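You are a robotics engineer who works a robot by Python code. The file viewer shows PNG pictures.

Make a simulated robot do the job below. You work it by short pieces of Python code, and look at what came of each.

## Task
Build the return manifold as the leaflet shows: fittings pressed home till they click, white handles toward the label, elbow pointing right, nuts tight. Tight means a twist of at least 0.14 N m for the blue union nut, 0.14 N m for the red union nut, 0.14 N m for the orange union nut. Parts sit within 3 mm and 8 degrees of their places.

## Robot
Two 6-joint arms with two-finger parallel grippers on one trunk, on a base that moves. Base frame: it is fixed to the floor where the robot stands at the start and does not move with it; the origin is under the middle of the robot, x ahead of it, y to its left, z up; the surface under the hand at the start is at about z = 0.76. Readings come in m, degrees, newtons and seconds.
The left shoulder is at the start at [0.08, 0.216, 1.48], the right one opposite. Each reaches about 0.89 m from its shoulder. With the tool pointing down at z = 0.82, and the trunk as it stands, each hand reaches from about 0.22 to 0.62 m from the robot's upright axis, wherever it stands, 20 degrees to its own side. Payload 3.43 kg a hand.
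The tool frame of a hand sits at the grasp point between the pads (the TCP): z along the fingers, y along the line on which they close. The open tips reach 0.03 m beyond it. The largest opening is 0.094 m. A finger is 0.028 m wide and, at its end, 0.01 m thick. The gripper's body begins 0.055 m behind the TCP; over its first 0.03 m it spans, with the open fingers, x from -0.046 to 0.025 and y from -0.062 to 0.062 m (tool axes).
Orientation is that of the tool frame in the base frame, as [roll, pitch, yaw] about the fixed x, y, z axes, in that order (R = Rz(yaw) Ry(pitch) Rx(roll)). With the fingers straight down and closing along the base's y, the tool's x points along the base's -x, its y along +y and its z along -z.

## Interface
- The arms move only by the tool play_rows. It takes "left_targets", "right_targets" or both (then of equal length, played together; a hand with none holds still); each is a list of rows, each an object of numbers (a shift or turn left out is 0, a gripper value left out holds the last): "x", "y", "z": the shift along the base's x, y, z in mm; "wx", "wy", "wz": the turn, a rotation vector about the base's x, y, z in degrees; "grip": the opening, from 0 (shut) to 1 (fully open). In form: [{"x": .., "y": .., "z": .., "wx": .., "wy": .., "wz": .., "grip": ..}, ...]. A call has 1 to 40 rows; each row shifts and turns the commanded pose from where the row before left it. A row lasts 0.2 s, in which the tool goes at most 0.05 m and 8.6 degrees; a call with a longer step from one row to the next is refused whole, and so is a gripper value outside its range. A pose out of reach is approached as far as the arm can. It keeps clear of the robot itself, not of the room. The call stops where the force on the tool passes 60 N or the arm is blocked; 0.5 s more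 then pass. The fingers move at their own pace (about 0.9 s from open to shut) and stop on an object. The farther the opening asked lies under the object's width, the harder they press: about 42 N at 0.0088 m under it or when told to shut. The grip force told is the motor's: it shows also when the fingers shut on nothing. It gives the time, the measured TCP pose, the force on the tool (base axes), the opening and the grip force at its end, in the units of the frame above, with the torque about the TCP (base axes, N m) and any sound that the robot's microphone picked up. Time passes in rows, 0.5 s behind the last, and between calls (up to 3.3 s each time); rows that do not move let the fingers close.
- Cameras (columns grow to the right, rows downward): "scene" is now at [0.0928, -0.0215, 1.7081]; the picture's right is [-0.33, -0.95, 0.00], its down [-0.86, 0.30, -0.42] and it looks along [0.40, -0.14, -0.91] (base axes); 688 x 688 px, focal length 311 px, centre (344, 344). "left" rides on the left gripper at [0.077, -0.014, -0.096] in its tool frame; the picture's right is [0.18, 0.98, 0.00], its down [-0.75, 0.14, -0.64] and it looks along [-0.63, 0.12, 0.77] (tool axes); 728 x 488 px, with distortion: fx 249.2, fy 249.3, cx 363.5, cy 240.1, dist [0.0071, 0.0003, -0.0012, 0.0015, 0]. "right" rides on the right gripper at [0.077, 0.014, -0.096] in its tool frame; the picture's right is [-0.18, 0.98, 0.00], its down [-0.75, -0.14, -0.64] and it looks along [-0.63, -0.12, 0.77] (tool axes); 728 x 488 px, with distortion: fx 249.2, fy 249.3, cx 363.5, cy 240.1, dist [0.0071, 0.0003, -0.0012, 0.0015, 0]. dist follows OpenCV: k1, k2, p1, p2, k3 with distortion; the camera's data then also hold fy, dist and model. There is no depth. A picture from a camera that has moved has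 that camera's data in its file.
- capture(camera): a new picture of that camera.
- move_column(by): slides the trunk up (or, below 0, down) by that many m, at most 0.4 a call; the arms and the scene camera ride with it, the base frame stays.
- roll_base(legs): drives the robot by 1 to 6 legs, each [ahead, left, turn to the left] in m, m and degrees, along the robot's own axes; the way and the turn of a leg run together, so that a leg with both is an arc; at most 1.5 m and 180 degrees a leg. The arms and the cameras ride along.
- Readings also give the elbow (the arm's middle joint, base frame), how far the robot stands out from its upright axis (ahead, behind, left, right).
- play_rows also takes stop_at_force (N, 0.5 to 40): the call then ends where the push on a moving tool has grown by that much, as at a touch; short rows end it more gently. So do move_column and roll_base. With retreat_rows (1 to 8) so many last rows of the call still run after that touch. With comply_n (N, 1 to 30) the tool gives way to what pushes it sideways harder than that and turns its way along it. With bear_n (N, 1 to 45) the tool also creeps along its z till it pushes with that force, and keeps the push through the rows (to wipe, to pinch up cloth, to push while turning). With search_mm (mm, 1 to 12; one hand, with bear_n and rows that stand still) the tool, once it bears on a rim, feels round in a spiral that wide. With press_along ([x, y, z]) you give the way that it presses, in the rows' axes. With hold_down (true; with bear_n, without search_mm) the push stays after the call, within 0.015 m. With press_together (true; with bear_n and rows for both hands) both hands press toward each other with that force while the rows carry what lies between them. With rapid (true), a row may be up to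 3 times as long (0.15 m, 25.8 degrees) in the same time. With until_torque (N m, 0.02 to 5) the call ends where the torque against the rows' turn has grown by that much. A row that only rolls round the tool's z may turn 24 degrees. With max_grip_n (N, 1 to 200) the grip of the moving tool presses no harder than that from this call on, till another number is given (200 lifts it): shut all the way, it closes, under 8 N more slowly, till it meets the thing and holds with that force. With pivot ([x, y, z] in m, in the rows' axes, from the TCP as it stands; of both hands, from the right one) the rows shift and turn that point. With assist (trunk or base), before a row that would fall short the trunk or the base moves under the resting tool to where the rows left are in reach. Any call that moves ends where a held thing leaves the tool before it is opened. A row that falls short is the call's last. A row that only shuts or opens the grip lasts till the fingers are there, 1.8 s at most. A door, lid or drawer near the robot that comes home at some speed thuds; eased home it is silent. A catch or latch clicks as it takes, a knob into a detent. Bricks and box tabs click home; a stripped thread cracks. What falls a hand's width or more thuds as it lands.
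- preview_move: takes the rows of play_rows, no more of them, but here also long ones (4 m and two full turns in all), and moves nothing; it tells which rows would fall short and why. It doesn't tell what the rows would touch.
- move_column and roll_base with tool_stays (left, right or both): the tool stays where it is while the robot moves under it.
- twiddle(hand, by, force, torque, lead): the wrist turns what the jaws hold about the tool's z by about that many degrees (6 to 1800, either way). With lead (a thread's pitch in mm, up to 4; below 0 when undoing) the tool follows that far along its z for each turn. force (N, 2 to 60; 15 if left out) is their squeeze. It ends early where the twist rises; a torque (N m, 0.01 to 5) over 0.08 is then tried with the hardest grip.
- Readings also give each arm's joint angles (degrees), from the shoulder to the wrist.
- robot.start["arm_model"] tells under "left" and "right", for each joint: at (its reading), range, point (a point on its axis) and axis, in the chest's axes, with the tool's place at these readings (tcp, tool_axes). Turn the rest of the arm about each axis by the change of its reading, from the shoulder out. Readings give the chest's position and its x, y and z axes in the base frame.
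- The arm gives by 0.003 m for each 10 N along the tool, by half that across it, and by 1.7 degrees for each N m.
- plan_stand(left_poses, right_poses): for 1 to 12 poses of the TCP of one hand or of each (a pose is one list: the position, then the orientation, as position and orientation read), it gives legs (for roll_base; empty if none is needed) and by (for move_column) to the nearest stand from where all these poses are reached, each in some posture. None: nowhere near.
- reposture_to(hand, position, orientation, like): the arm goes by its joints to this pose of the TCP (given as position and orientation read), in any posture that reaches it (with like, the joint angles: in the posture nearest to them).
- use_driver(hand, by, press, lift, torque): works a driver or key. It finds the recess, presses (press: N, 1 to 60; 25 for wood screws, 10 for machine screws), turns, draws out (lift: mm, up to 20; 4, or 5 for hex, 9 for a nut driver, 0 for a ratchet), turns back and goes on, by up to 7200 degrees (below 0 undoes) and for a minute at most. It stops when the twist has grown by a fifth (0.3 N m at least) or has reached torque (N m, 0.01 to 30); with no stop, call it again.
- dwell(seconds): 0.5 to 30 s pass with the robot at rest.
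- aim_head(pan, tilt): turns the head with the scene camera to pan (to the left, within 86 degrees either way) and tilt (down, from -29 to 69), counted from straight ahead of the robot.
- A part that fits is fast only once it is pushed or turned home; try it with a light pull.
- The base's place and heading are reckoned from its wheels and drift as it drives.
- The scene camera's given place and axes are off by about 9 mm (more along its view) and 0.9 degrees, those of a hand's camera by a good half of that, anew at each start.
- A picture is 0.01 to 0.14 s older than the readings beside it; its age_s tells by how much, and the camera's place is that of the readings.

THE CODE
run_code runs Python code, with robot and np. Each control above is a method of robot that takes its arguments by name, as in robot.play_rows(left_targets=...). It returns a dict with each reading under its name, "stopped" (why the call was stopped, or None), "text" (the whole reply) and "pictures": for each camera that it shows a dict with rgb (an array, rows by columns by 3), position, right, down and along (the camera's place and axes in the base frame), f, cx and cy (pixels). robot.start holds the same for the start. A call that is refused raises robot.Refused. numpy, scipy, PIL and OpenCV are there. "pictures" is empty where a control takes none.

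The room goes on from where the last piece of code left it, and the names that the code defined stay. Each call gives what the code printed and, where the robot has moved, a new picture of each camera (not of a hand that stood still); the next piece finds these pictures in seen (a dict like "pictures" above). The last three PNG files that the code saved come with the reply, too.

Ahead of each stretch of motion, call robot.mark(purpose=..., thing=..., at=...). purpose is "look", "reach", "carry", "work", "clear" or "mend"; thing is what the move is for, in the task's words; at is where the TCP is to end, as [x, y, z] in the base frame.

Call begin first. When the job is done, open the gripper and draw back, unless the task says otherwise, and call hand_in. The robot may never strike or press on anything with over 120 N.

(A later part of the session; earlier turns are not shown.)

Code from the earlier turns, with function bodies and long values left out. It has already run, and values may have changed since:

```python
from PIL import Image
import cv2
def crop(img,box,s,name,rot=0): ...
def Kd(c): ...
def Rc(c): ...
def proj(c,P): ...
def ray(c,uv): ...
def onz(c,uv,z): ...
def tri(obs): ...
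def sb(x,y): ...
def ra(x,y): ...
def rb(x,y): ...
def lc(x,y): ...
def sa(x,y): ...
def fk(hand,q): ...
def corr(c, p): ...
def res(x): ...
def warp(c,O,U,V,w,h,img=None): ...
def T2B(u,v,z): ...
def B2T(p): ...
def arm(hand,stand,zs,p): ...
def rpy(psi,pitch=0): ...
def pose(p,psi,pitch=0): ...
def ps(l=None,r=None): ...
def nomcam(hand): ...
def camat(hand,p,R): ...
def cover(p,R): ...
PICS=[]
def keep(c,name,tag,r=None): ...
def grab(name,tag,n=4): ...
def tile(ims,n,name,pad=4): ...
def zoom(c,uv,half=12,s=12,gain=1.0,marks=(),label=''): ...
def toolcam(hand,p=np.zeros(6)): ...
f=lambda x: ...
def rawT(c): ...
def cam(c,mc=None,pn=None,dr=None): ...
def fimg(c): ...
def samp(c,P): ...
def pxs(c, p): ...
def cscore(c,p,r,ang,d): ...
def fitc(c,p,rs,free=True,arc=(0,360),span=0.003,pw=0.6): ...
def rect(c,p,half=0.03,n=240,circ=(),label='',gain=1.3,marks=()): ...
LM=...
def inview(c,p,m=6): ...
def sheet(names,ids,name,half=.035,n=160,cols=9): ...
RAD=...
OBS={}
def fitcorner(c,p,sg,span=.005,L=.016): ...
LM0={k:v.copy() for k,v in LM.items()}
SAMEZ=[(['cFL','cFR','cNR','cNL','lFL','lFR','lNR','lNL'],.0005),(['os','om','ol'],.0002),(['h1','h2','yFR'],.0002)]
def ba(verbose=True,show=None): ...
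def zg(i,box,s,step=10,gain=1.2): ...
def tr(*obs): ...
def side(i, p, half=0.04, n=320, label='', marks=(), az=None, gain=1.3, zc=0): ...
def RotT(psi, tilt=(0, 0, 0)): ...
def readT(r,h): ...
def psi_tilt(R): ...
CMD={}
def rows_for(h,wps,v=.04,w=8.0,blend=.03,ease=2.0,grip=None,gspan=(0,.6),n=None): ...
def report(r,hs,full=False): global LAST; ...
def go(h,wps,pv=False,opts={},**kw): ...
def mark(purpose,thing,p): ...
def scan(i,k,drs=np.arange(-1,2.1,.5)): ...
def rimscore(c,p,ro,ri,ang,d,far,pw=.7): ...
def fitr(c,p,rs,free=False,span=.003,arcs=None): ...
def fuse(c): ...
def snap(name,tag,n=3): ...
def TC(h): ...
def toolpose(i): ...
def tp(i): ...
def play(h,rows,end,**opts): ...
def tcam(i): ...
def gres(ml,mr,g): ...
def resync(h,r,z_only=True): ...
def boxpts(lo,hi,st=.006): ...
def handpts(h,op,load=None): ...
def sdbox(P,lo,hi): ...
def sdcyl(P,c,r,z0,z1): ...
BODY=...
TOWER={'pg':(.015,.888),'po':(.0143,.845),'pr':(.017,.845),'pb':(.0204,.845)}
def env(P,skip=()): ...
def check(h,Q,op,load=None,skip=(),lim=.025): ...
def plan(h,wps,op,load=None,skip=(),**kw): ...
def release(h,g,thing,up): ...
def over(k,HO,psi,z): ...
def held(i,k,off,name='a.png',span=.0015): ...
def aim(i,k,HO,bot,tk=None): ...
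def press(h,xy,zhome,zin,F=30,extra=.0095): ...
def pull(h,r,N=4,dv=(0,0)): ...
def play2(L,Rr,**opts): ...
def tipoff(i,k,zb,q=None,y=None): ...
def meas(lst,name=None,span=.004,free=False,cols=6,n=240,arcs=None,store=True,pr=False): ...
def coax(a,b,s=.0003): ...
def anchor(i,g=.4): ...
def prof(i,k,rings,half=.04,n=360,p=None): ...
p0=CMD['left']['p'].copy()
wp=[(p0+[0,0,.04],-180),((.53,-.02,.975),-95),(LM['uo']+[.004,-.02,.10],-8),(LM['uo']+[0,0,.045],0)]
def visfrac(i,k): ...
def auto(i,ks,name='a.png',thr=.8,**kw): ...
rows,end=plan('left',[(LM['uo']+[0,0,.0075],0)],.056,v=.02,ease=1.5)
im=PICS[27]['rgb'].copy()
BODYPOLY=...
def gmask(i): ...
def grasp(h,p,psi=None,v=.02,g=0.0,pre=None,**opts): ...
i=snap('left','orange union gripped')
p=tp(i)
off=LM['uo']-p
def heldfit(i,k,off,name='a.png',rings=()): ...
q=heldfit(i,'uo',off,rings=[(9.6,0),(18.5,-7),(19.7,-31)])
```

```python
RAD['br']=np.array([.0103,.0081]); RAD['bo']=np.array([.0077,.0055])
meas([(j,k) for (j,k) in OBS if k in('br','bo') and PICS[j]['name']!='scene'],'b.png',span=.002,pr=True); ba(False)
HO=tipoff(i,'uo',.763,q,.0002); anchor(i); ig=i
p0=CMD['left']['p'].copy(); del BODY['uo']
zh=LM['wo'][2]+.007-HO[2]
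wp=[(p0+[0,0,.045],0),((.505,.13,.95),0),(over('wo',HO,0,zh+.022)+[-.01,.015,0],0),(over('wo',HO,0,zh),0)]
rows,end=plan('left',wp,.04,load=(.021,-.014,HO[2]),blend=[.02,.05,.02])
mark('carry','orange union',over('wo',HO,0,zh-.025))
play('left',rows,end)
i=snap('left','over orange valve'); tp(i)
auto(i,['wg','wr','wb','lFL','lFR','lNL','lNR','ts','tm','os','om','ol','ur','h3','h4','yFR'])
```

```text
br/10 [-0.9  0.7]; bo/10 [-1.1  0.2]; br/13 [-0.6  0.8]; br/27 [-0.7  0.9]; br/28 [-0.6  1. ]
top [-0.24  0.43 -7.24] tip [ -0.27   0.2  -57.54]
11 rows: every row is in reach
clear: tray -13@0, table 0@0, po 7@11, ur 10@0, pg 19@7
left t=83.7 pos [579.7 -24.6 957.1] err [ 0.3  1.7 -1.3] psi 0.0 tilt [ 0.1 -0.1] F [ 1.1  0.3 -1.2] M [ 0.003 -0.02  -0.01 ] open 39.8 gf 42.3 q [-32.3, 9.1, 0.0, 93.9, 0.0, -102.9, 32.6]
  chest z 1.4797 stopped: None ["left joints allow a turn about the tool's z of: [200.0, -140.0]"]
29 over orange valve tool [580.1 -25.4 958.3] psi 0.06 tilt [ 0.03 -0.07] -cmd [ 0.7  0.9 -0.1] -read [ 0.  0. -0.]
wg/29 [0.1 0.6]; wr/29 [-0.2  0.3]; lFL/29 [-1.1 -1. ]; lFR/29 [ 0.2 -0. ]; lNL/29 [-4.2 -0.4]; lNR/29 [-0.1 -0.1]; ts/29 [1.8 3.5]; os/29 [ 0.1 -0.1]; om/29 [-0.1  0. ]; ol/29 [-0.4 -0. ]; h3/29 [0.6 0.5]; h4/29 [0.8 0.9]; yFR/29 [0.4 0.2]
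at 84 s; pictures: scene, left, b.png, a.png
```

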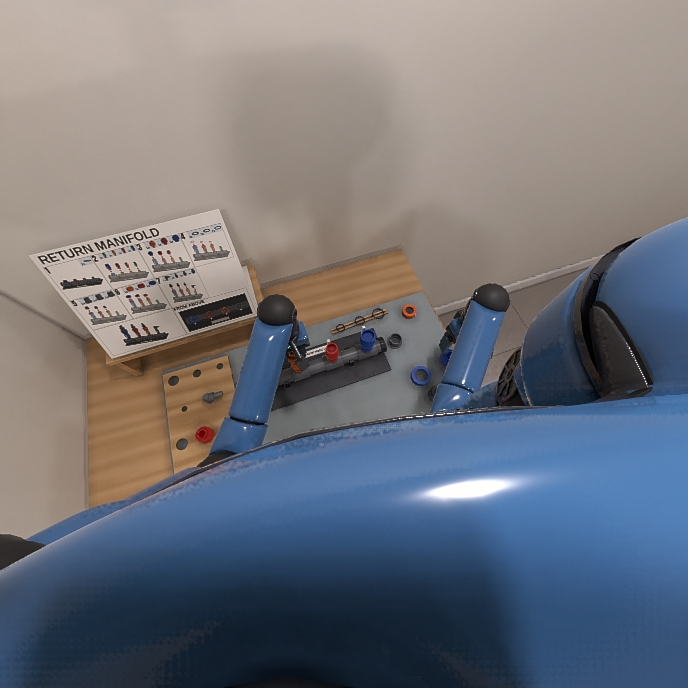

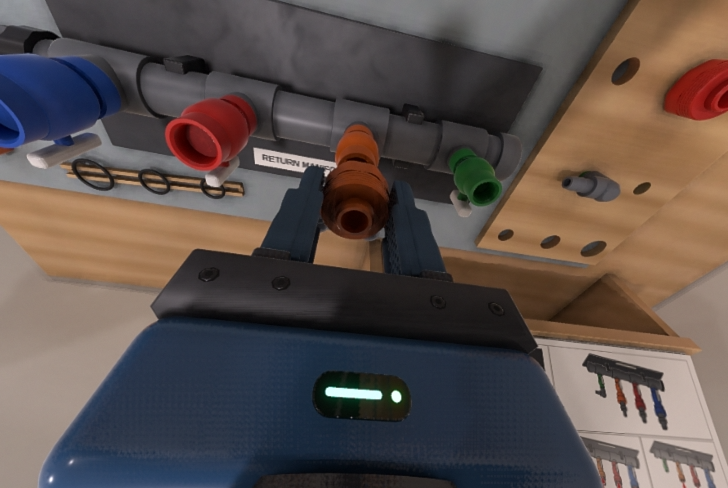

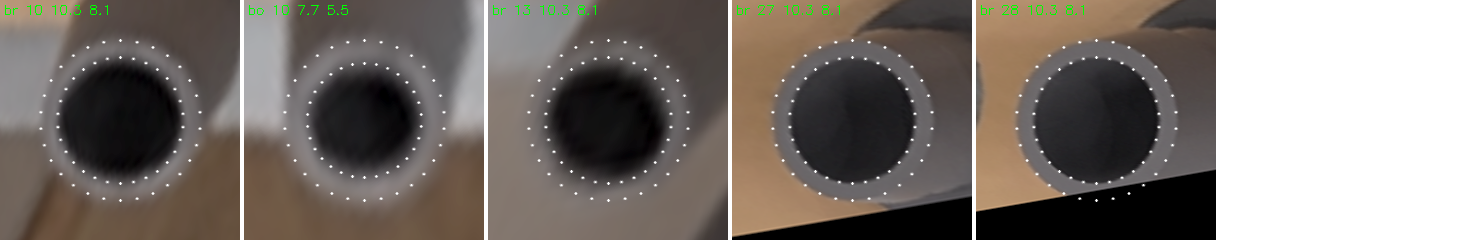

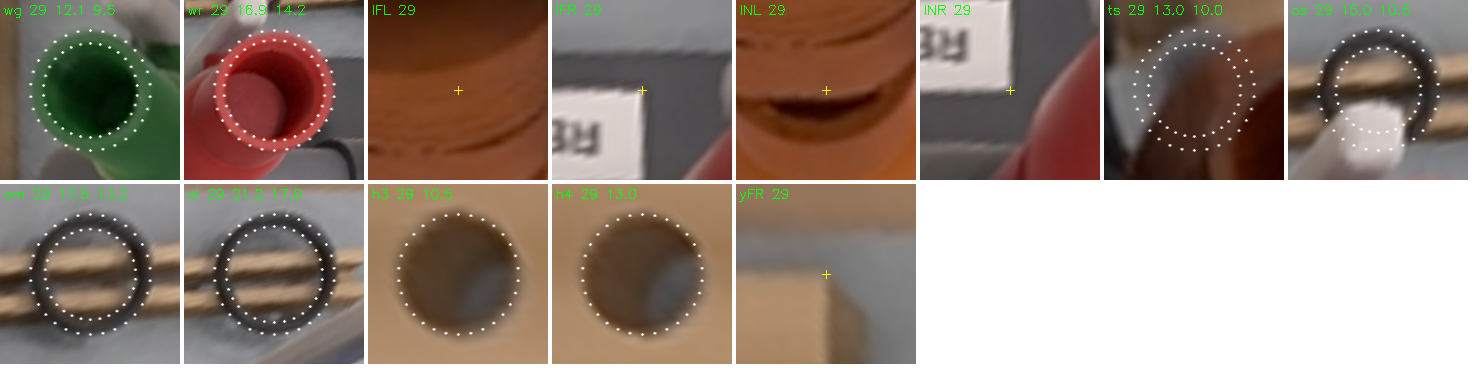

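```python
for k in('lFL','lNL','ts','os'): del OBS[i,k]
ba(False); tp(i); anchor(i); q=heldfit(i,'uo',off,None)
p,d=aim(i,'wo',HO,HO[2]); xy=p[:2]+d[:2]; zhome=p[2]+d[2]-.0165
mark('work','orange union',np.r_[xy,zhome])
r=press('left',xy,zhome,p[2]+d[2]+.002,extra=.0105)
if r.get('heard'): r2=pull('left',r)
```

```text
29 over orange valve tool [580.1 -25.6 958. ] psi 0.10 tilt [ 0.01 -0.07] -cmd [ 0.7  0.8 -0.4] -read [ 0.  -0.2 -0.3]
held uo map [-0.32  0.23 -7.14] fit [ 0.36  0.17 -7.14]
tip to target [-0.81 -0.77 -6.57]
left t=85.6 pos [578.8 -26.2 935.2] err [-0.5  0.2 10.8] psi 0.0 tilt [-0.  -0.2] F [-5.4  2.1 24.2] M [0.104 0.239 0.02 ] open 39.8 gf 41.9 q [-32.4, 9.1, 0.0, 89.5, 0.1, -98.5, 32.6]
  chest z 1.4806 stopped: None ["left joints allow a turn about the tool's z of: [200.0, -140.0]", 'heard: snap']
left t=86.7 pos [578.9 -26.3 935.3] err [-0.3  0.1 -1. ] psi 0.0 tilt [-0.  -0.1] F [-3.2 -0.1 -3.7] M [-0.019 -0.074  0.01 ] open 39.8 gf 42.5 q [-32.5, 8.8, 0.0, 90.2, 0.0, -98.9, 32.6]
  chest z 1.4796 stopped: None ["left joints allow a turn about the tool's z of: [200.0, -140.0]"]
at 87 s; pictures: scene, left
```

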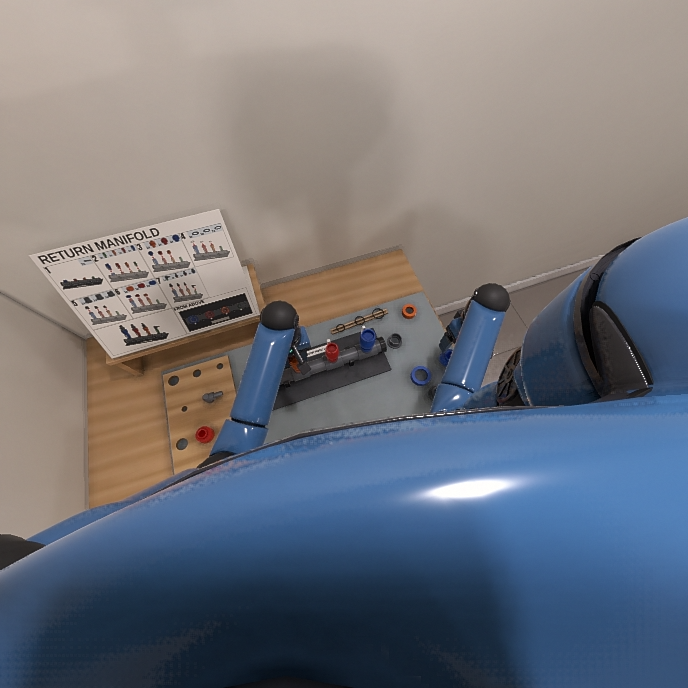

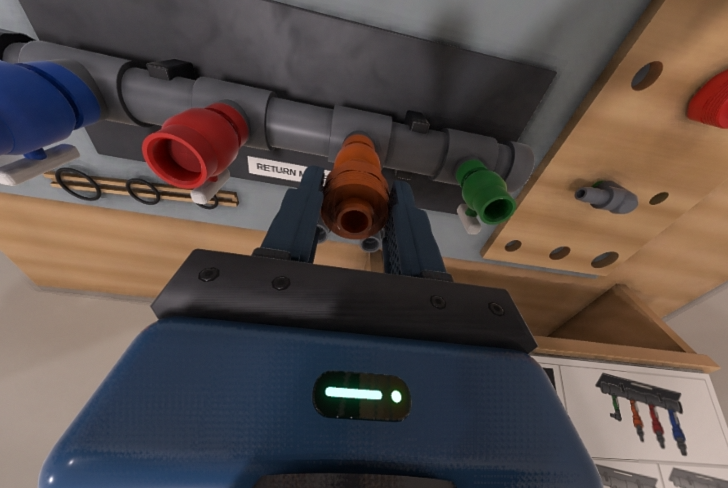

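```python
TOWER['po']=(.0205,.928)
def newlm(k,src,z,rad): LM[k]=np.r_[LM[src][:2],z]; LM0[k]=LM[k].copy(); RAD[k]=np.array(rad); coax(k,src,.0004)
newlm('uo2','po',.928,RAD['uo'])
p0=CMD['left']['p'].copy()
wp=[(p0+[0,0,.045],0),((.52,.12,.965),0),(LM['ur']+[.002,-.01,.095],0),(LM['ur']+[0,0,.045],0)]
rows,end=plan('left',wp,.058,blend=[.015,.06,.04])
release('left',.62,'orange union',p0+[0,0,.04]); end['g']=.62
mark('reach','red union',LM['ur']+[0,0,.004])
play('left',rows,end)
i=snap('left','over red union'); tp(i)
auto(i,['ur','h1','h2','br','bo','wg'],thr=.7)
```

```text
13 rows: every row is in reach
clear: po 8@0, ur 14@13
left t=87.9 pos [579.1 -26.3 935.1] err [-0.1  0.  -1.2] psi 0.0 tilt [-0.  -0.2] F [-0.1 -0.2 -0.3] M [-0.007 -0.021  0.   ] open 58.6 gf 0.1 q [-32.5, 8.8, 0.0, 90.2, 0.0, -98.8, 32.7]
  chest z 1.4798 stopped: None ["left joints allow a turn about the tool's z of: [200.0, -140.0]"]
left t=90.9 pos [488.5 280.7 857.8] err [-0.4 -2.1 -0.5] psi -0.0 tilt [-0.1 -0.1] F [ 0.8 -0.2 -1.2] M [-0.01  -0.002  0.01 ] open 58.6 gf 0.0 q [18.7, -13.0, 0.0, 99.6, 0.2, -86.7, -18.6]
  chest z 1.4798 stopped: None ["left joints allow a turn about the tool's z of: [150.0, -190.0]"]
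30 over red union tool [488.4 280.9 858.2] psi 0.04 tilt [-0.08 -0.08] -cmd [-0.4 -1.9 -0. ] -read [ 0. -0.  0.]
ur/30 [ 0.5 -0.3]; h1/30 [ 0.4 -0.2]; h2/30 [ 0.4 -0.1]
at 91 s; pictures: scene, left, a.png
```

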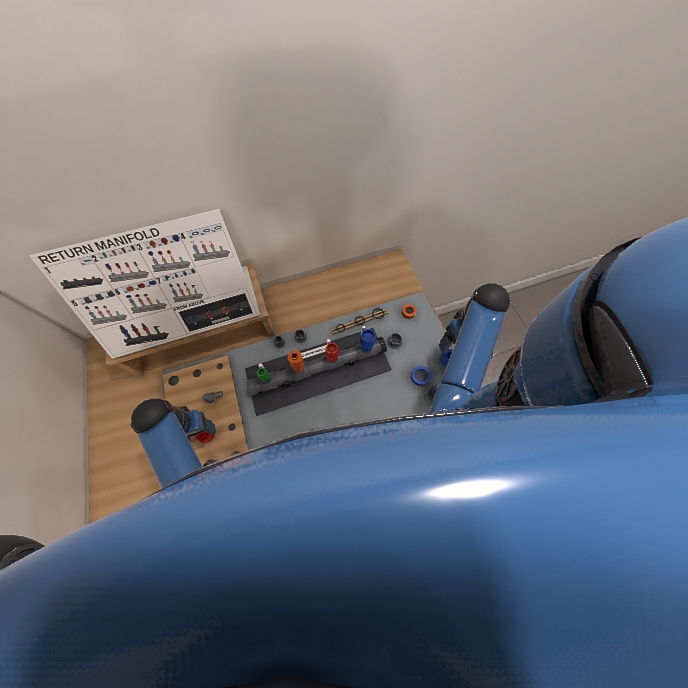

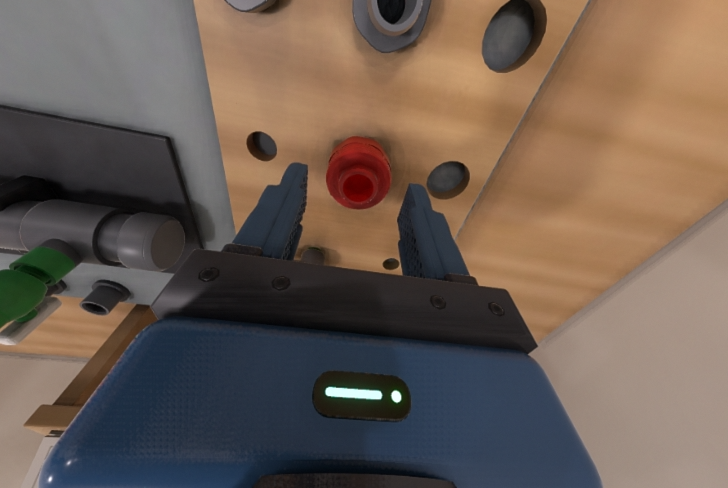

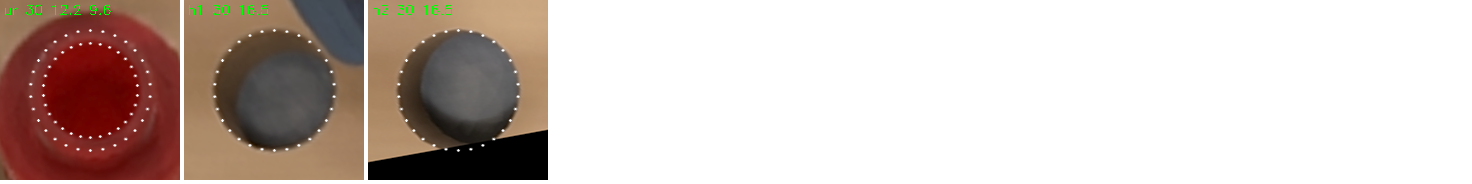

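```python
LM['h5']=np.r_[LM['uo'][:2],.7766]; LM0['h5']=LM['h5'].copy(); RAD['h5']=np.array([.0107]); SAMEZ[2][0].append('h5'); RAD['h3']=np.array([.0107])
auto(i,['h5'],None); ba(False); tp(i); anchor(i)
rows,end=plan('left',[(LM['ur']+[0,0,.004],0)],.058,v=.02,ease=1.5)
grasp('left',LM['ur']+[0,0,.004],psi=0)
i=snap('left','red union gripped')
auto(i,['h5','h1','h2'],None,thr=.7)
ba(False); p=tp(i); off=LM['ur']-p
q=heldfit(i,'ur',off,'b.png',rings=[(12.2,0),(21,-7),(22.8,-31)])
HO=tipoff(i,'ur',.763,q,.0002); anchor(i); ig=i
p0=CMD['left']['p'].copy(); del BODY['ur']
zh=LM['wr'][2]+.007-HO[2]
wp=[(p0+[0,0,.045],0),((.49,.17,.95),0),((.505,-.075,.985),0),(over('wr',HO,0,zh+.022)+[-.01,.003,0],0),(over('wr',HO,0,zh),0)]
rows,end=plan('left',wp,.045,load=(.023,-.011,HO[2]),blend=[.02,.05,.05,.02])
```

```text
h5/30 [ 0.2 -0.5]
30 over red union tool [488.2 281.  858.1] psi 0.05 tilt [-0.08 -0.08] -cmd [-0.7 -1.7 -0.2] -read [-0.3  0.2 -0.1]
4 rows: every row is in reach
clear: ur 7@1.5, tray 8@4, table 22@4
left t=93.4 pos [487.1 282.8 816.8] err [-1.8  0.1 -0.5] psi -0.3 tilt [ 0.1 -0. ] F [-0.1 -0.9  0.2] M [0.015 0.033 0.01 ] open 44.9 gf 41.8 q [18.9, -11.5, 0.0, 90.7, 0.0, -79.2, -19.1]
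  chest z 1.4798 stopped: None ["left joints allow a turn about the tool's z of: [150.0, -190.0]"]
h5/31 [-0.5 -0.6]; h1/31 [-0.5 -0.4]; h2/31 [-0.4 -0.2]
31 red union gripped tool [487.7 282.7 817.2] psi -0.27 tilt [ 0.08 -0.09] -cmd [-1.2  0.  -0.1] -read [ 0.4  0.3 -0.1]
held ur map [ 1.14 -0.05 -3.86] fit [ 0.64  0.3  -3.86]
top [ 1.13 -0.05 -3.86] tip [  0.8    0.2  -54.21]
16 rows: every row is in reach
clear: tray -14@0, table 0@0, pr 7@16
at 93 s; pictures: scene, left, b.png
```

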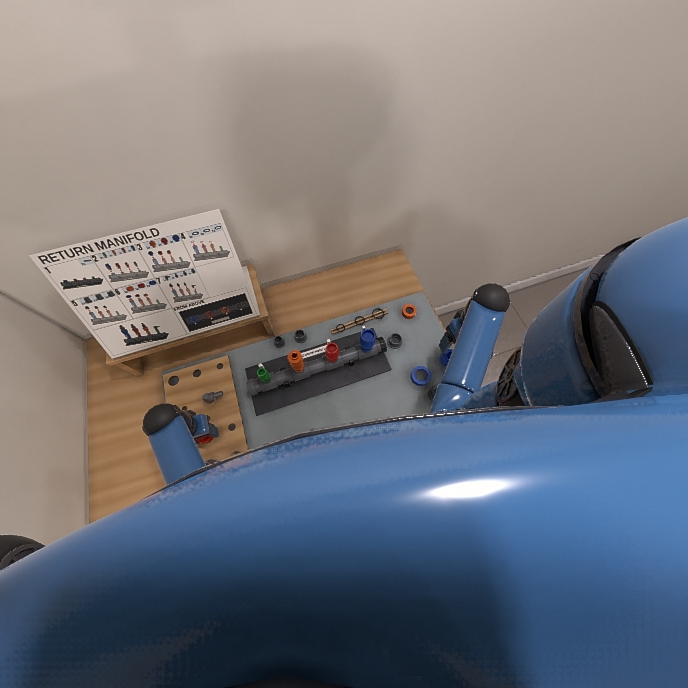

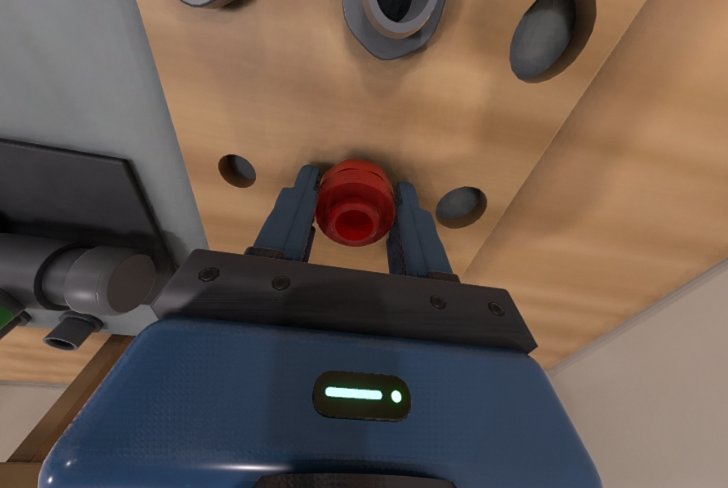

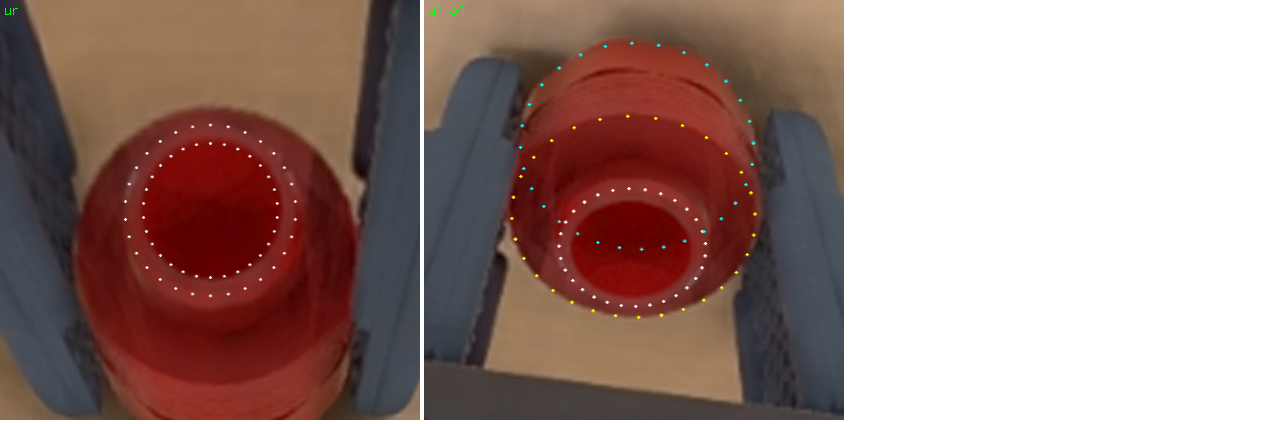

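```python
mark('carry','red union',over('wr',HO,0,zh-.025))
play('left',rows,end)
i=snap('left','over red valve'); tp(i)
auto(i,['wg','wb','uo2','lFL','lNL','ts','tm','om','ol','no','tl','h3','h4','yFR'])
```

```text
left t=97.1 pos [ 579.3 -131.4  960.6] err [ 1.  -0.   0.3] psi -0.3 tilt [ 0.1 -0. ] F [ 0.2  0.5 -0.6] M [0.018 0.013 0.04 ] open 44.9 gf 41.8 q [-43.3, 19.8, 0.0, 79.4, -0.1, -99.2, 43.1]
  chest z 1.4798 stopped: None ["left joints allow a turn about the tool's z of: [210.0, -120.0]"]
32 over red valve tool [ 578.9 -132.2  960.7] psi -0.22 tilt [ 0.06 -0.07] -cmd [ 0.6 -0.8  0.3] -read [ 0.  0. -0.]
wg/32 [-0.5 -0.5]; wb/32 [-0.7  0.4]; uo2/32 [-0.   0.2]; lNL/32 [-0.6 -0. ]; om/32 [-0.6  0.1]; ol/32 [-0.3 -0.1]; no/32 [-0.8  0.3]; tl/32 [-1.  -0.2]; h3/32 [-1.1 -0.9]; h4/32 [-1.1 -0.9]; yFR/32 [-1.1 -1.2]
at 97 s; pictures: scene, left, a.png
```

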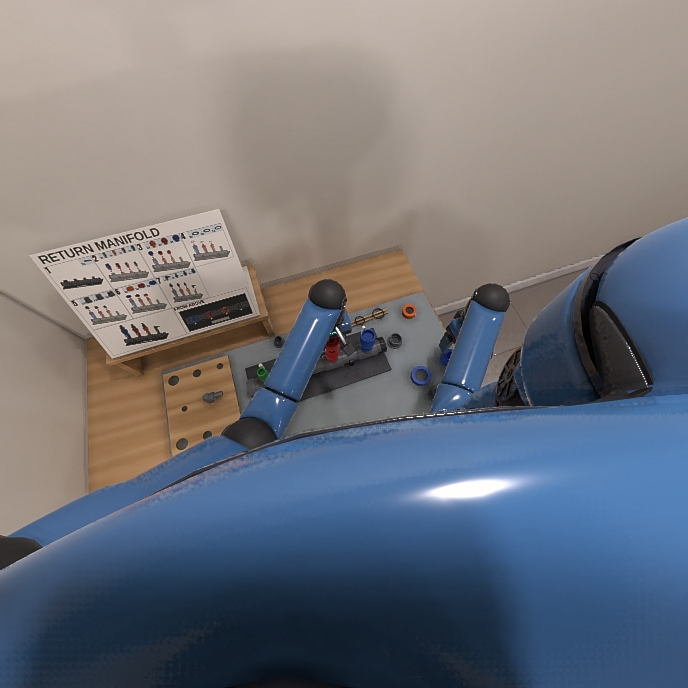

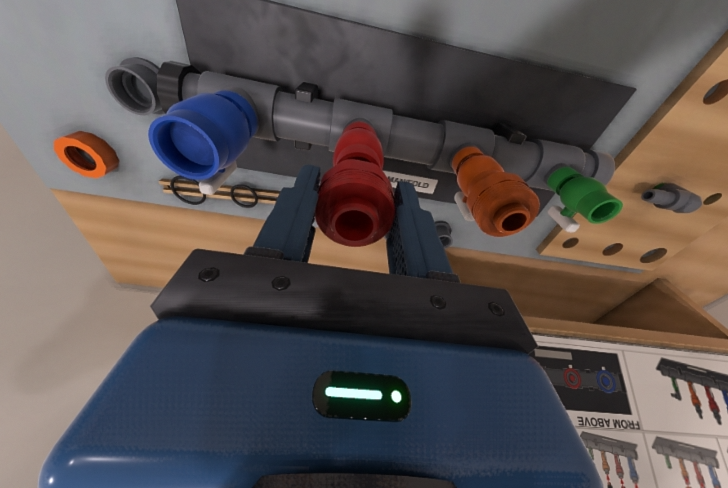

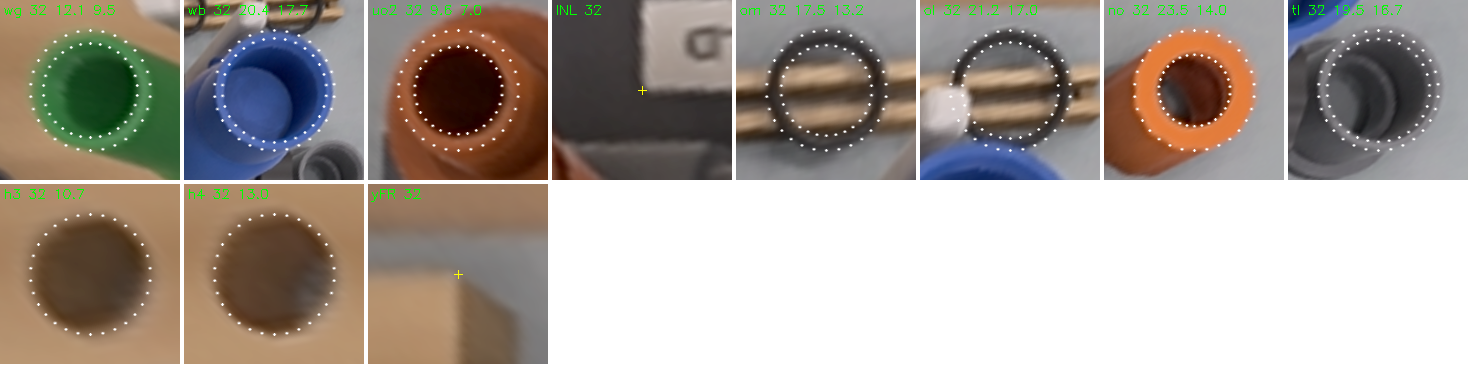

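```python
for k in('h3','h4','yFR','ol'): OBS[i,k]['sg']=.5
ba(show=['wr','wb','uo2','os','om','ol']); tp(i); anchor(i); q=heldfit(i,'ur',off,None)
p,d=aim(i,'wr',HO,HO[2]); xy=p[:2]+d[:2]; zhome=p[2]+d[2]-.0165
mark('work','red union',np.r_[xy,zhome])
r=press('left',xy,zhome,p[2]+d[2]+.002,extra=.0105)
if r.get('heard'): r2=pull('left',r)
```

```text
chi2 113 / 522 drift [ 1.99  2.06 -0.21]
left [-0.44  0.1  -0.18  4.57  3.32 -4.57] [0.04 0.04 0.03 0.15 0.83 0.98]
right [-0.07 -0.18 -0.08 -3.51 -3.19 -1.21] [0.07 0.05 0.04 0.17 0.83 0.98]
scene [-0.98  0.3   0.19  6.06  2.55 -0.56] [0.19 0.16 0.08 2.7  3.2  1.58]
wr [ 579.1 -131.2  899.1] [0.3 0.3 1.3] | wb [ 579.4 -241.5  906. ] [0.3 0.4 1.4]
uo2 [579.2 -26.1 928.7] [0.4 0.4 1.4]
os [ 692.  -196.3  773.1] [0.4 0.4 1.3]
om [ 696.7 -266.2  773.1] [0.4 0.4 1.3] | ol [ 701.  -336.1  773.1] [0.5 0.5 1.3]

bad [(2, 'cFL', [-0.9, -0.2])]
32 over red valve tool [ 579.3 -132.1  960.9] psi -0.22 tilt [ 0.08 -0.11] -cmd [ 0.9 -0.7  0.6] -read [0.4 0.1 0.2]
held ur map [ 1.14 -0.05 -3.86] fit [ 0.79  0.27 -3.86]
tip to target [-1.06  0.66 -7.53]
left t=99.0 pos [ 578.2 -132.2  936.1] err [ 0.  -0.7  9.8] psi -0.1 tilt [-0.  -0.1] F [-1.9  3.1 22. ] M [ 0.109  0.21  -0.02 ] open 44.9 gf 42.1 q [-43.1, 20.0, 0.0, 74.4, 0.0, -94.5, 43.0]
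  chest z 1.4795 stopped: None ["left joints allow a turn about the tool's z of: [210.0, -130.0]", 'heard: snap']
left t=100.1 pos [ 578.2 -132.2  936.1] err [ 0.  -0.7 -1.2] psi -0.1 tilt [-0.  -0.2] F [ 2.9 -1.1 -1.6] M [-0.081 -0.063  0.   ] open 44.9 gf 41.8 q [-43.3, 19.4, 0.0, 75.6, -0.1, -94.9, 43.1]
  chest z 1.4788 stopped: None ["left joints allow a turn about the tool's z of: [210.0, -130.0]"]
at 100 s; pictures: scene, left
```

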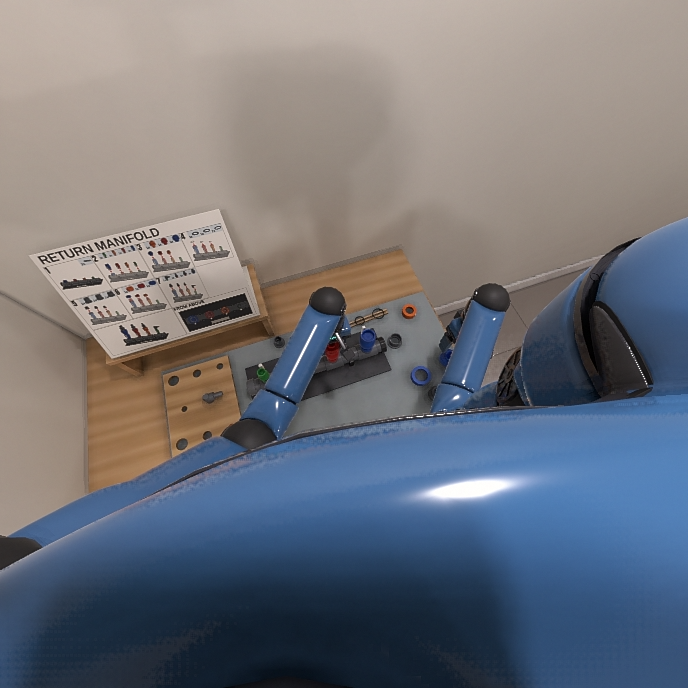

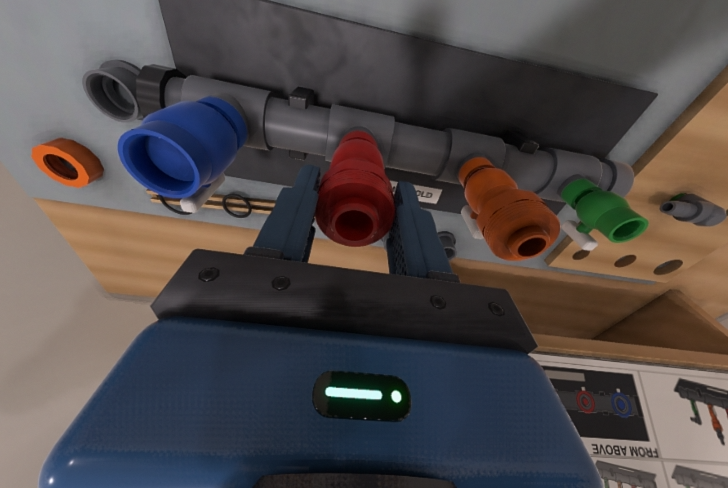

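```python
TOWER['pr']=(.023,.9335); newlm('ur2','pr',.9335,RAD['ur']); newlm('ub2','pb',.9403,RAD['ub'])
def vcam(h,p,psi,tilt=(0,0,0)):
    t=TC(h); R=RotT(psi,tilt).as_matrix(); d=dict(t); d['position']=np.array(p)+R@t['position']; d['right'],d['down'],d['along']=Rc(t)@R.T; return d
m=gmask(29)
for p_,ps_ in[((.585,.17,.99),0),((.585,.17,1.02),-20),((.62,.17,1.02),-15),((.65,.16,1.01),-20),((.65,.15,1.0),-30),((.66,.15,1.02),-35),((.64,.15,1.02),-25),((.62,.15,1.02),-20)]:
    c=vcam('left',p_,ps_); uv=proj(c,[LM['uo2'],LM['ur2'],LM['ub2'],LM['ts']]); print(p_,ps_,uv.round(0).tolist())
```

```text
(0.585, 0.17, 0.99) 0 [[28.0, 107.0], [-228.0, 61.0], [-662.0, -19.0], [230.0, 194.0]]
(0.585, 0.17, 1.02) -20 [[131.0, 187.0], [20.0, 206.0], [-94.0, 226.0], [276.0, 215.0]]
(0.62, 0.17, 1.02) -15 [[81.0, 122.0], [-65.0, 133.0], [-228.0, 146.0], [259.0, 188.0]]
(0.65, 0.16, 1.01) -20 [[58.0, 103.0], [-86.0, 131.0], [-235.0, 158.0], [263.0, 180.0]]
(0.65, 0.15, 1.0) -30 [[88.0, 156.0], [-15.0, 202.0], [-108.0, 243.0], [283.0, 195.0]]
(0.66, 0.15, 1.02) -35 [[111.0, 156.0], [29.0, 205.0], [-43.0, 249.0], [290.0, 189.0]]
(0.64, 0.15, 1.02) -25 [[109.0, 137.0], [-3.0, 172.0], [-112.0, 205.0], [282.0, 188.0]]
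(0.62, 0.15, 1.02) -20 [[120.0, 142.0], [-5.0, 165.0], [-134.0, 189.0], [280.0, 194.0]]
at 100 s; pictures: none, as the robot has not moved
```

```python
p0=CMD['left']['p'].copy()
Lp=plan('left',[(p0+[0,0,.065],0),((.63,.17,1.02),-28)],.058,blend=.03)
Rr=plan('right',[(LM['ub']+[0,0,.047],0)],.073,v=.02)
release('left',.62,'red union',(.63,.17,1.02)); Lp[1]['g']=.62
mark('reach','blue union',LM['ub']+[0,0,.004])
play2(Lp,Rr)
i=snap('right','over blue union'); tp(i); j=snap('left','waiting'); tp(j)
auto(i,['ub','nb','nr','no','tl','wb','os','om','ol','bb'],thr=.75)
auto(j,['uo2','ur2','wg','ts','tm','h3','h4','yFR','lFL','lNL'],'b.png',thr=.75)
```

```text
12 rows: every row is in reach
clear: pr 6@0
6 rows: every row is in reach
clear: ub 18@6
left t=100.9 pos [ 578.3 -130.4  936.7] err [ 0.1  1.  -0.6] psi -0.1 tilt [-0.  -0.2] F [-0.3  0.6  0.3] M [-0.015  0.028 -0.02 ] open 58.7 gf 0.1 q [-43.2, 19.5, 0.0, 75.6, -0.1, -95.0, 43.1]
  chest z 1.4794 stopped: None ["left joints allow a turn about the tool's z of: [210.0, -130.0]"]
left t=103.8 pos [ 631.1  170.4 1018.6] err [ 1.1  0.4 -1.4] psi -28.0 tilt [-0.  0.] F [ 0.1  0.3 -0.1] M [-0.043  0.013  0.04 ] open 58.7 gf 0.1 q [-3.5, 9.2, 0.0, 104.9, 0.1, -114.0, -24.5]
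right t=103.8 pos [ 469.1 -479.3  861.5] err [-1.3  0.1  1.2] psi -0.1 tilt [-0.1  0. ] F [0.  0.6 0.4] M [-0.028 -0.015  0.   ] open 73.1 gf 0.0 q [45.6, -2.1, 0.0, 89.6, 0.0, -87.4, -45.7]
  chest z 1.4794 stopped: None ["left joints allow a turn about the tool's z of: [140.0, -190.0]", "right joints allow a turn about the tool's z of: [210.0, -120.0]"]
33 over blue union tool [ 469.7 -479.1  861.2] psi -0.03 tilt [-0.05 -0.02] -cmd [-0.7  0.3  0.9] -read [0. 0. 0.]
34 waiting tool [ 631.   169.6 1019.2] psi -28.04 tilt [-0.04 -0.09] -cmd [ 1.  -0.4 -0.8] -read [-0. -0.  0.]
ub/33 [ 2.8 -1.6]; nb/33 [0.7 0. ]; os/33 [1.4 0.8]
uo2/34 [-0.2 -0.3]; wg/34 [-0.1 -0.5]; h3/34 [-0.6 -0.6]; h4/34 [-0.5 -0.4]; yFR/34 [-0.7 -0.7]; lFL/34 [-0.1 -0.2]; lNL/34 [-0.2 -0.4]
at 104 s; pictures: scene, right, left, a.png, b.png
```

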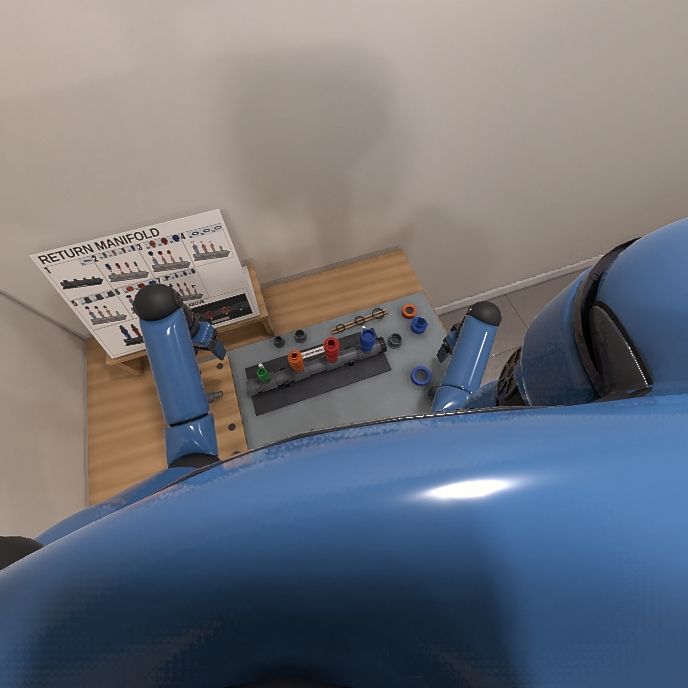

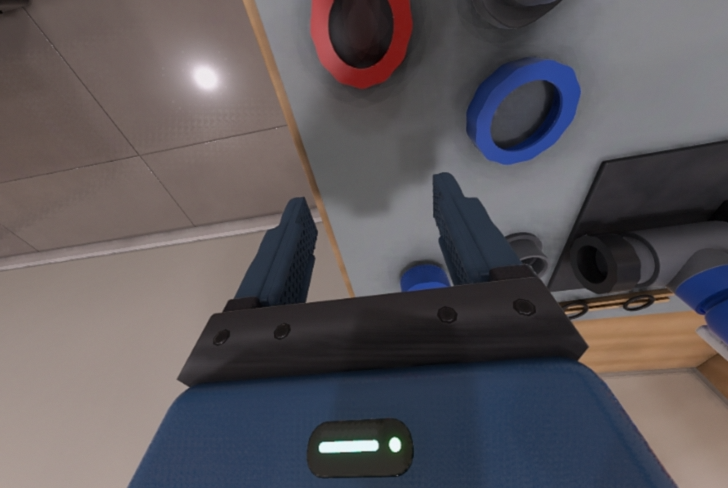

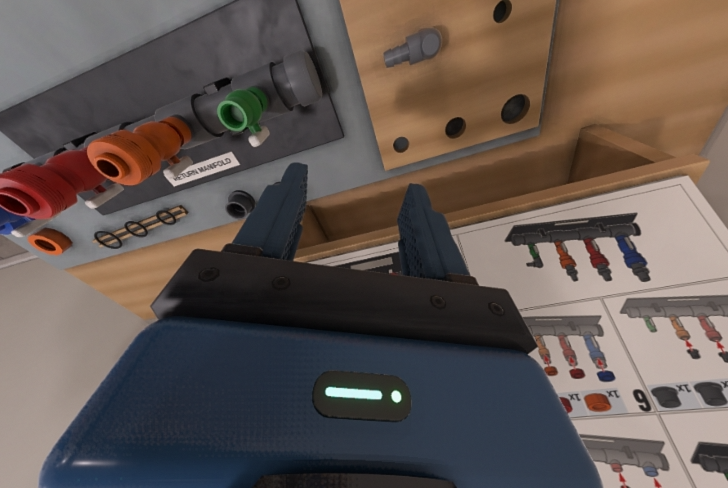

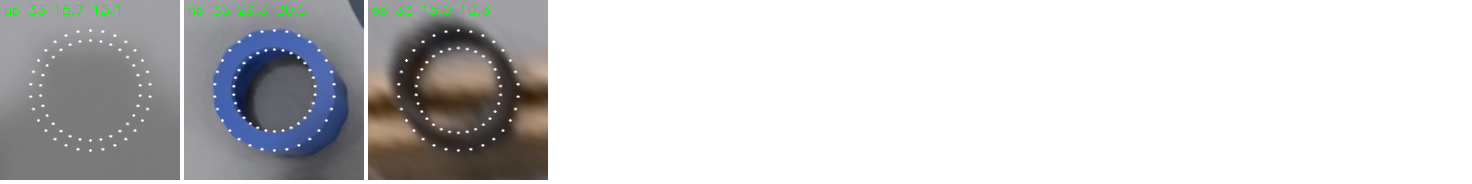

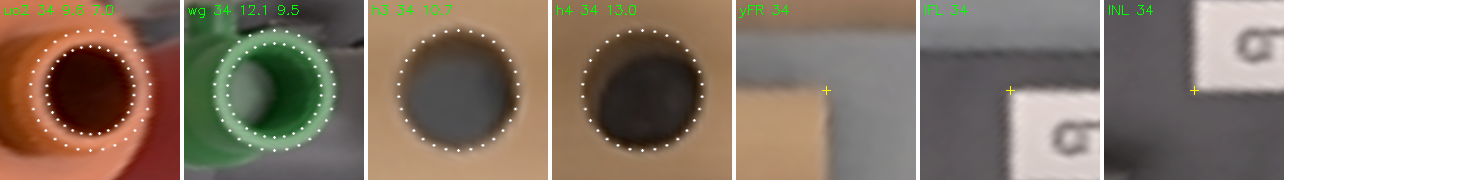

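```python
del OBS[33,'ub'],OBS[33,'os']
k=snap('scene','union moved',6); print(k)
tile([zg(k,(380,285,480,405),6),zg(33,(385,245,485,315),6)],2,'a.png')
print(onz(cam(k),(420,322),.8133),onz(cam(33),(424,275),.79))
```

```text
35
[ 0.6057 -0.4411  0.8133] [ 0.5803 -0.4441  0.79  ]
at 104 s; pictures: a.png
```

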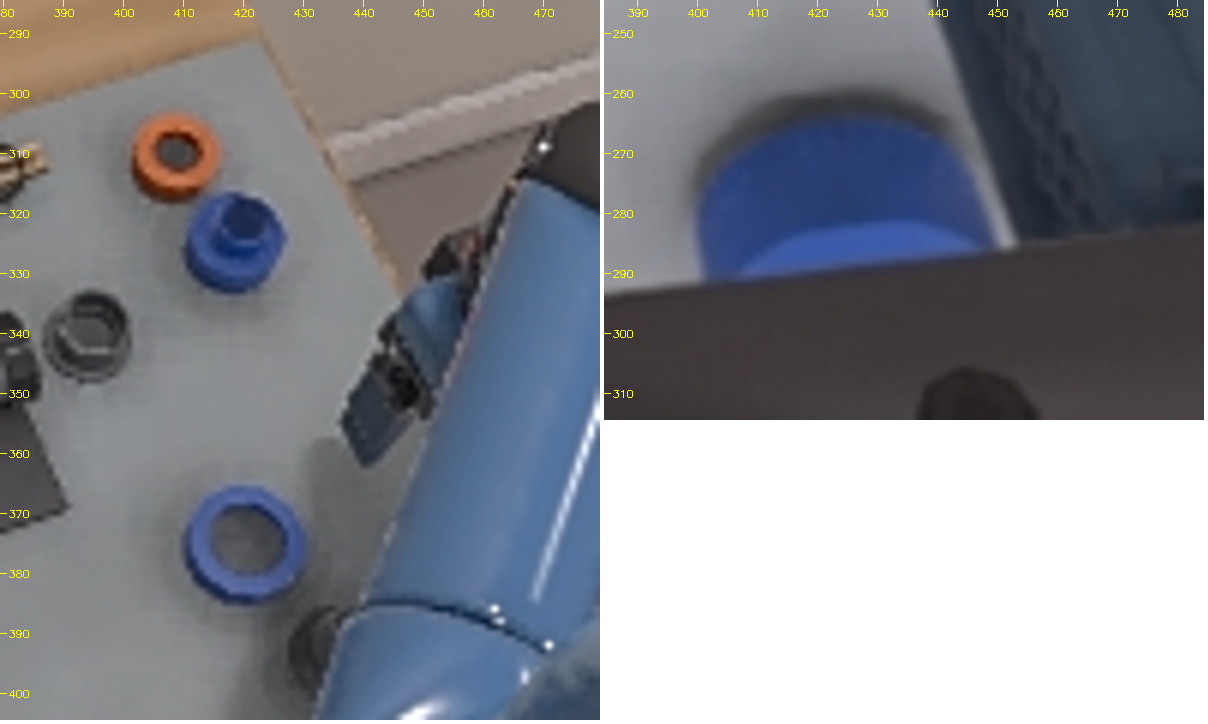

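```python
LM['ub_old']=LM['ub'].copy()
for (a,b) in list(OBS):
    if b=='ub': OBS[a,'ub_old']=OBS.pop((a,b))
LM0['ub_old']=LM0['ub'].copy(); RAD['ub_old']=RAD['ub']
P=onz(cam(k),(419.7,320.8),.8133); print(P); LM['ub']=P; LM0['ub']=P.copy()
up=[(15.7,0),(24.5,-7),(26,-32),(15.3,-50)]; dn=[(15.3,0),(26,-18),(24.5,-43),(15.7,-50)]
tile([prof(k,'ub',up,.05,450),prof(33,'ub',up,.06,450),prof(5,'ub_old',up,.05,450),prof(k,'ub',dn,.05,450),prof(33,'ub',dn,.06,450),prof(k,'ub',[],.05,450)],3,'a.png')
```

```text
[ 0.61   -0.442   0.8133]
at 104 s; pictures: a.png
```

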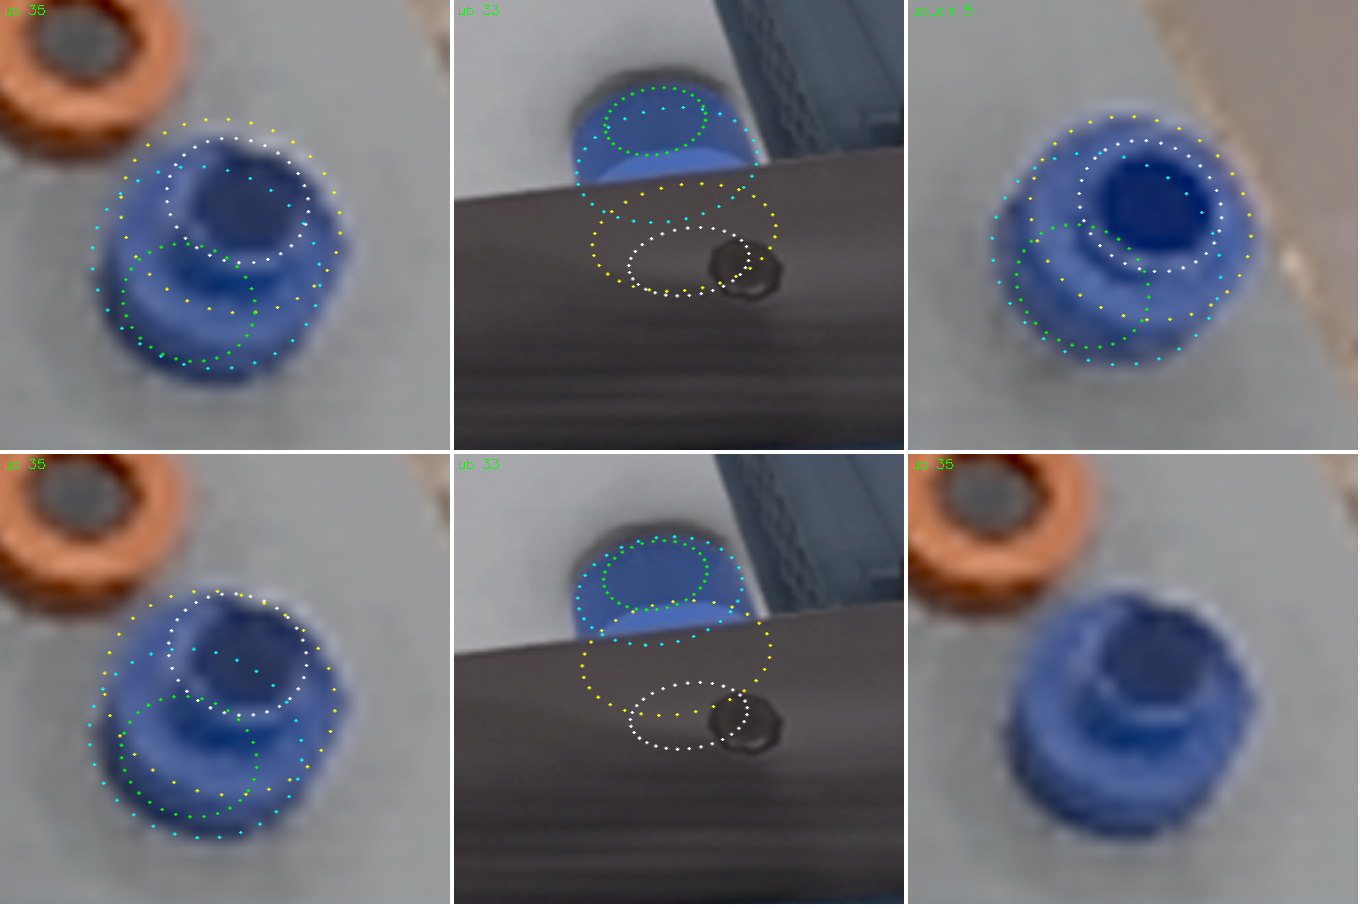

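```python
ba(False); anchor(33); anchor(34)
LM['ub']=np.array([.6095,-.4435,.8133]); LM0['ub']=LM['ub'].copy(); RAD['ub']=np.array([.0153,.0131]); BODY['ub']=.027
rows,end=plan('right',[((.55,-.458,.885),0),(LM['ub']+[0,0,.052],0)],.05,grip=.53,v=.03,blend=.04)
mark('mend','blue union',LM['ub']+[0,0,.018])
play('right',rows,end)
i=snap('right','over flipped union'); tp(i)
meas([(i,'ub')],'b.png',span=.004,free=True,n=400,pr=True)
auto(i,['nb','no','tl','wb','os','om','ol'],thr=.75)
```

```text
7 rows: every row is in reach
clear: ub 20@7
right t=105.6 pos [ 611.1 -443.9  864.6] err [ 1.6 -0.4 -0.7] psi -0.1 tilt [-0.1  0.1] F [-0.1  0.9  0.1] M [-0.008 -0.011  0.03 ] open 50.0 gf 0.1 q [28.7, 13.4, 0.0, 71.4, -0.1, -84.8, -28.7]
  chest z 1.4794 stopped: None ["right joints allow a turn about the tool's z of: [200.0, -140.0]"]
36 over flipped union tool [ 611.5 -444.8  865.2] psi -0.08 tilt [-0.06  0.09] -cmd [ 2.  -1.3 -0.1] -read [-0. -0.  0.]
ub/36 [-1.2 -1.4]
no/36 [ 0.5 -0.3]; tl/36 [ 1.2 -0.9]; os/36 [1.3 0.7]; om/36 [1.  0.2]
at 106 s; pictures: scene, right, a.png
```

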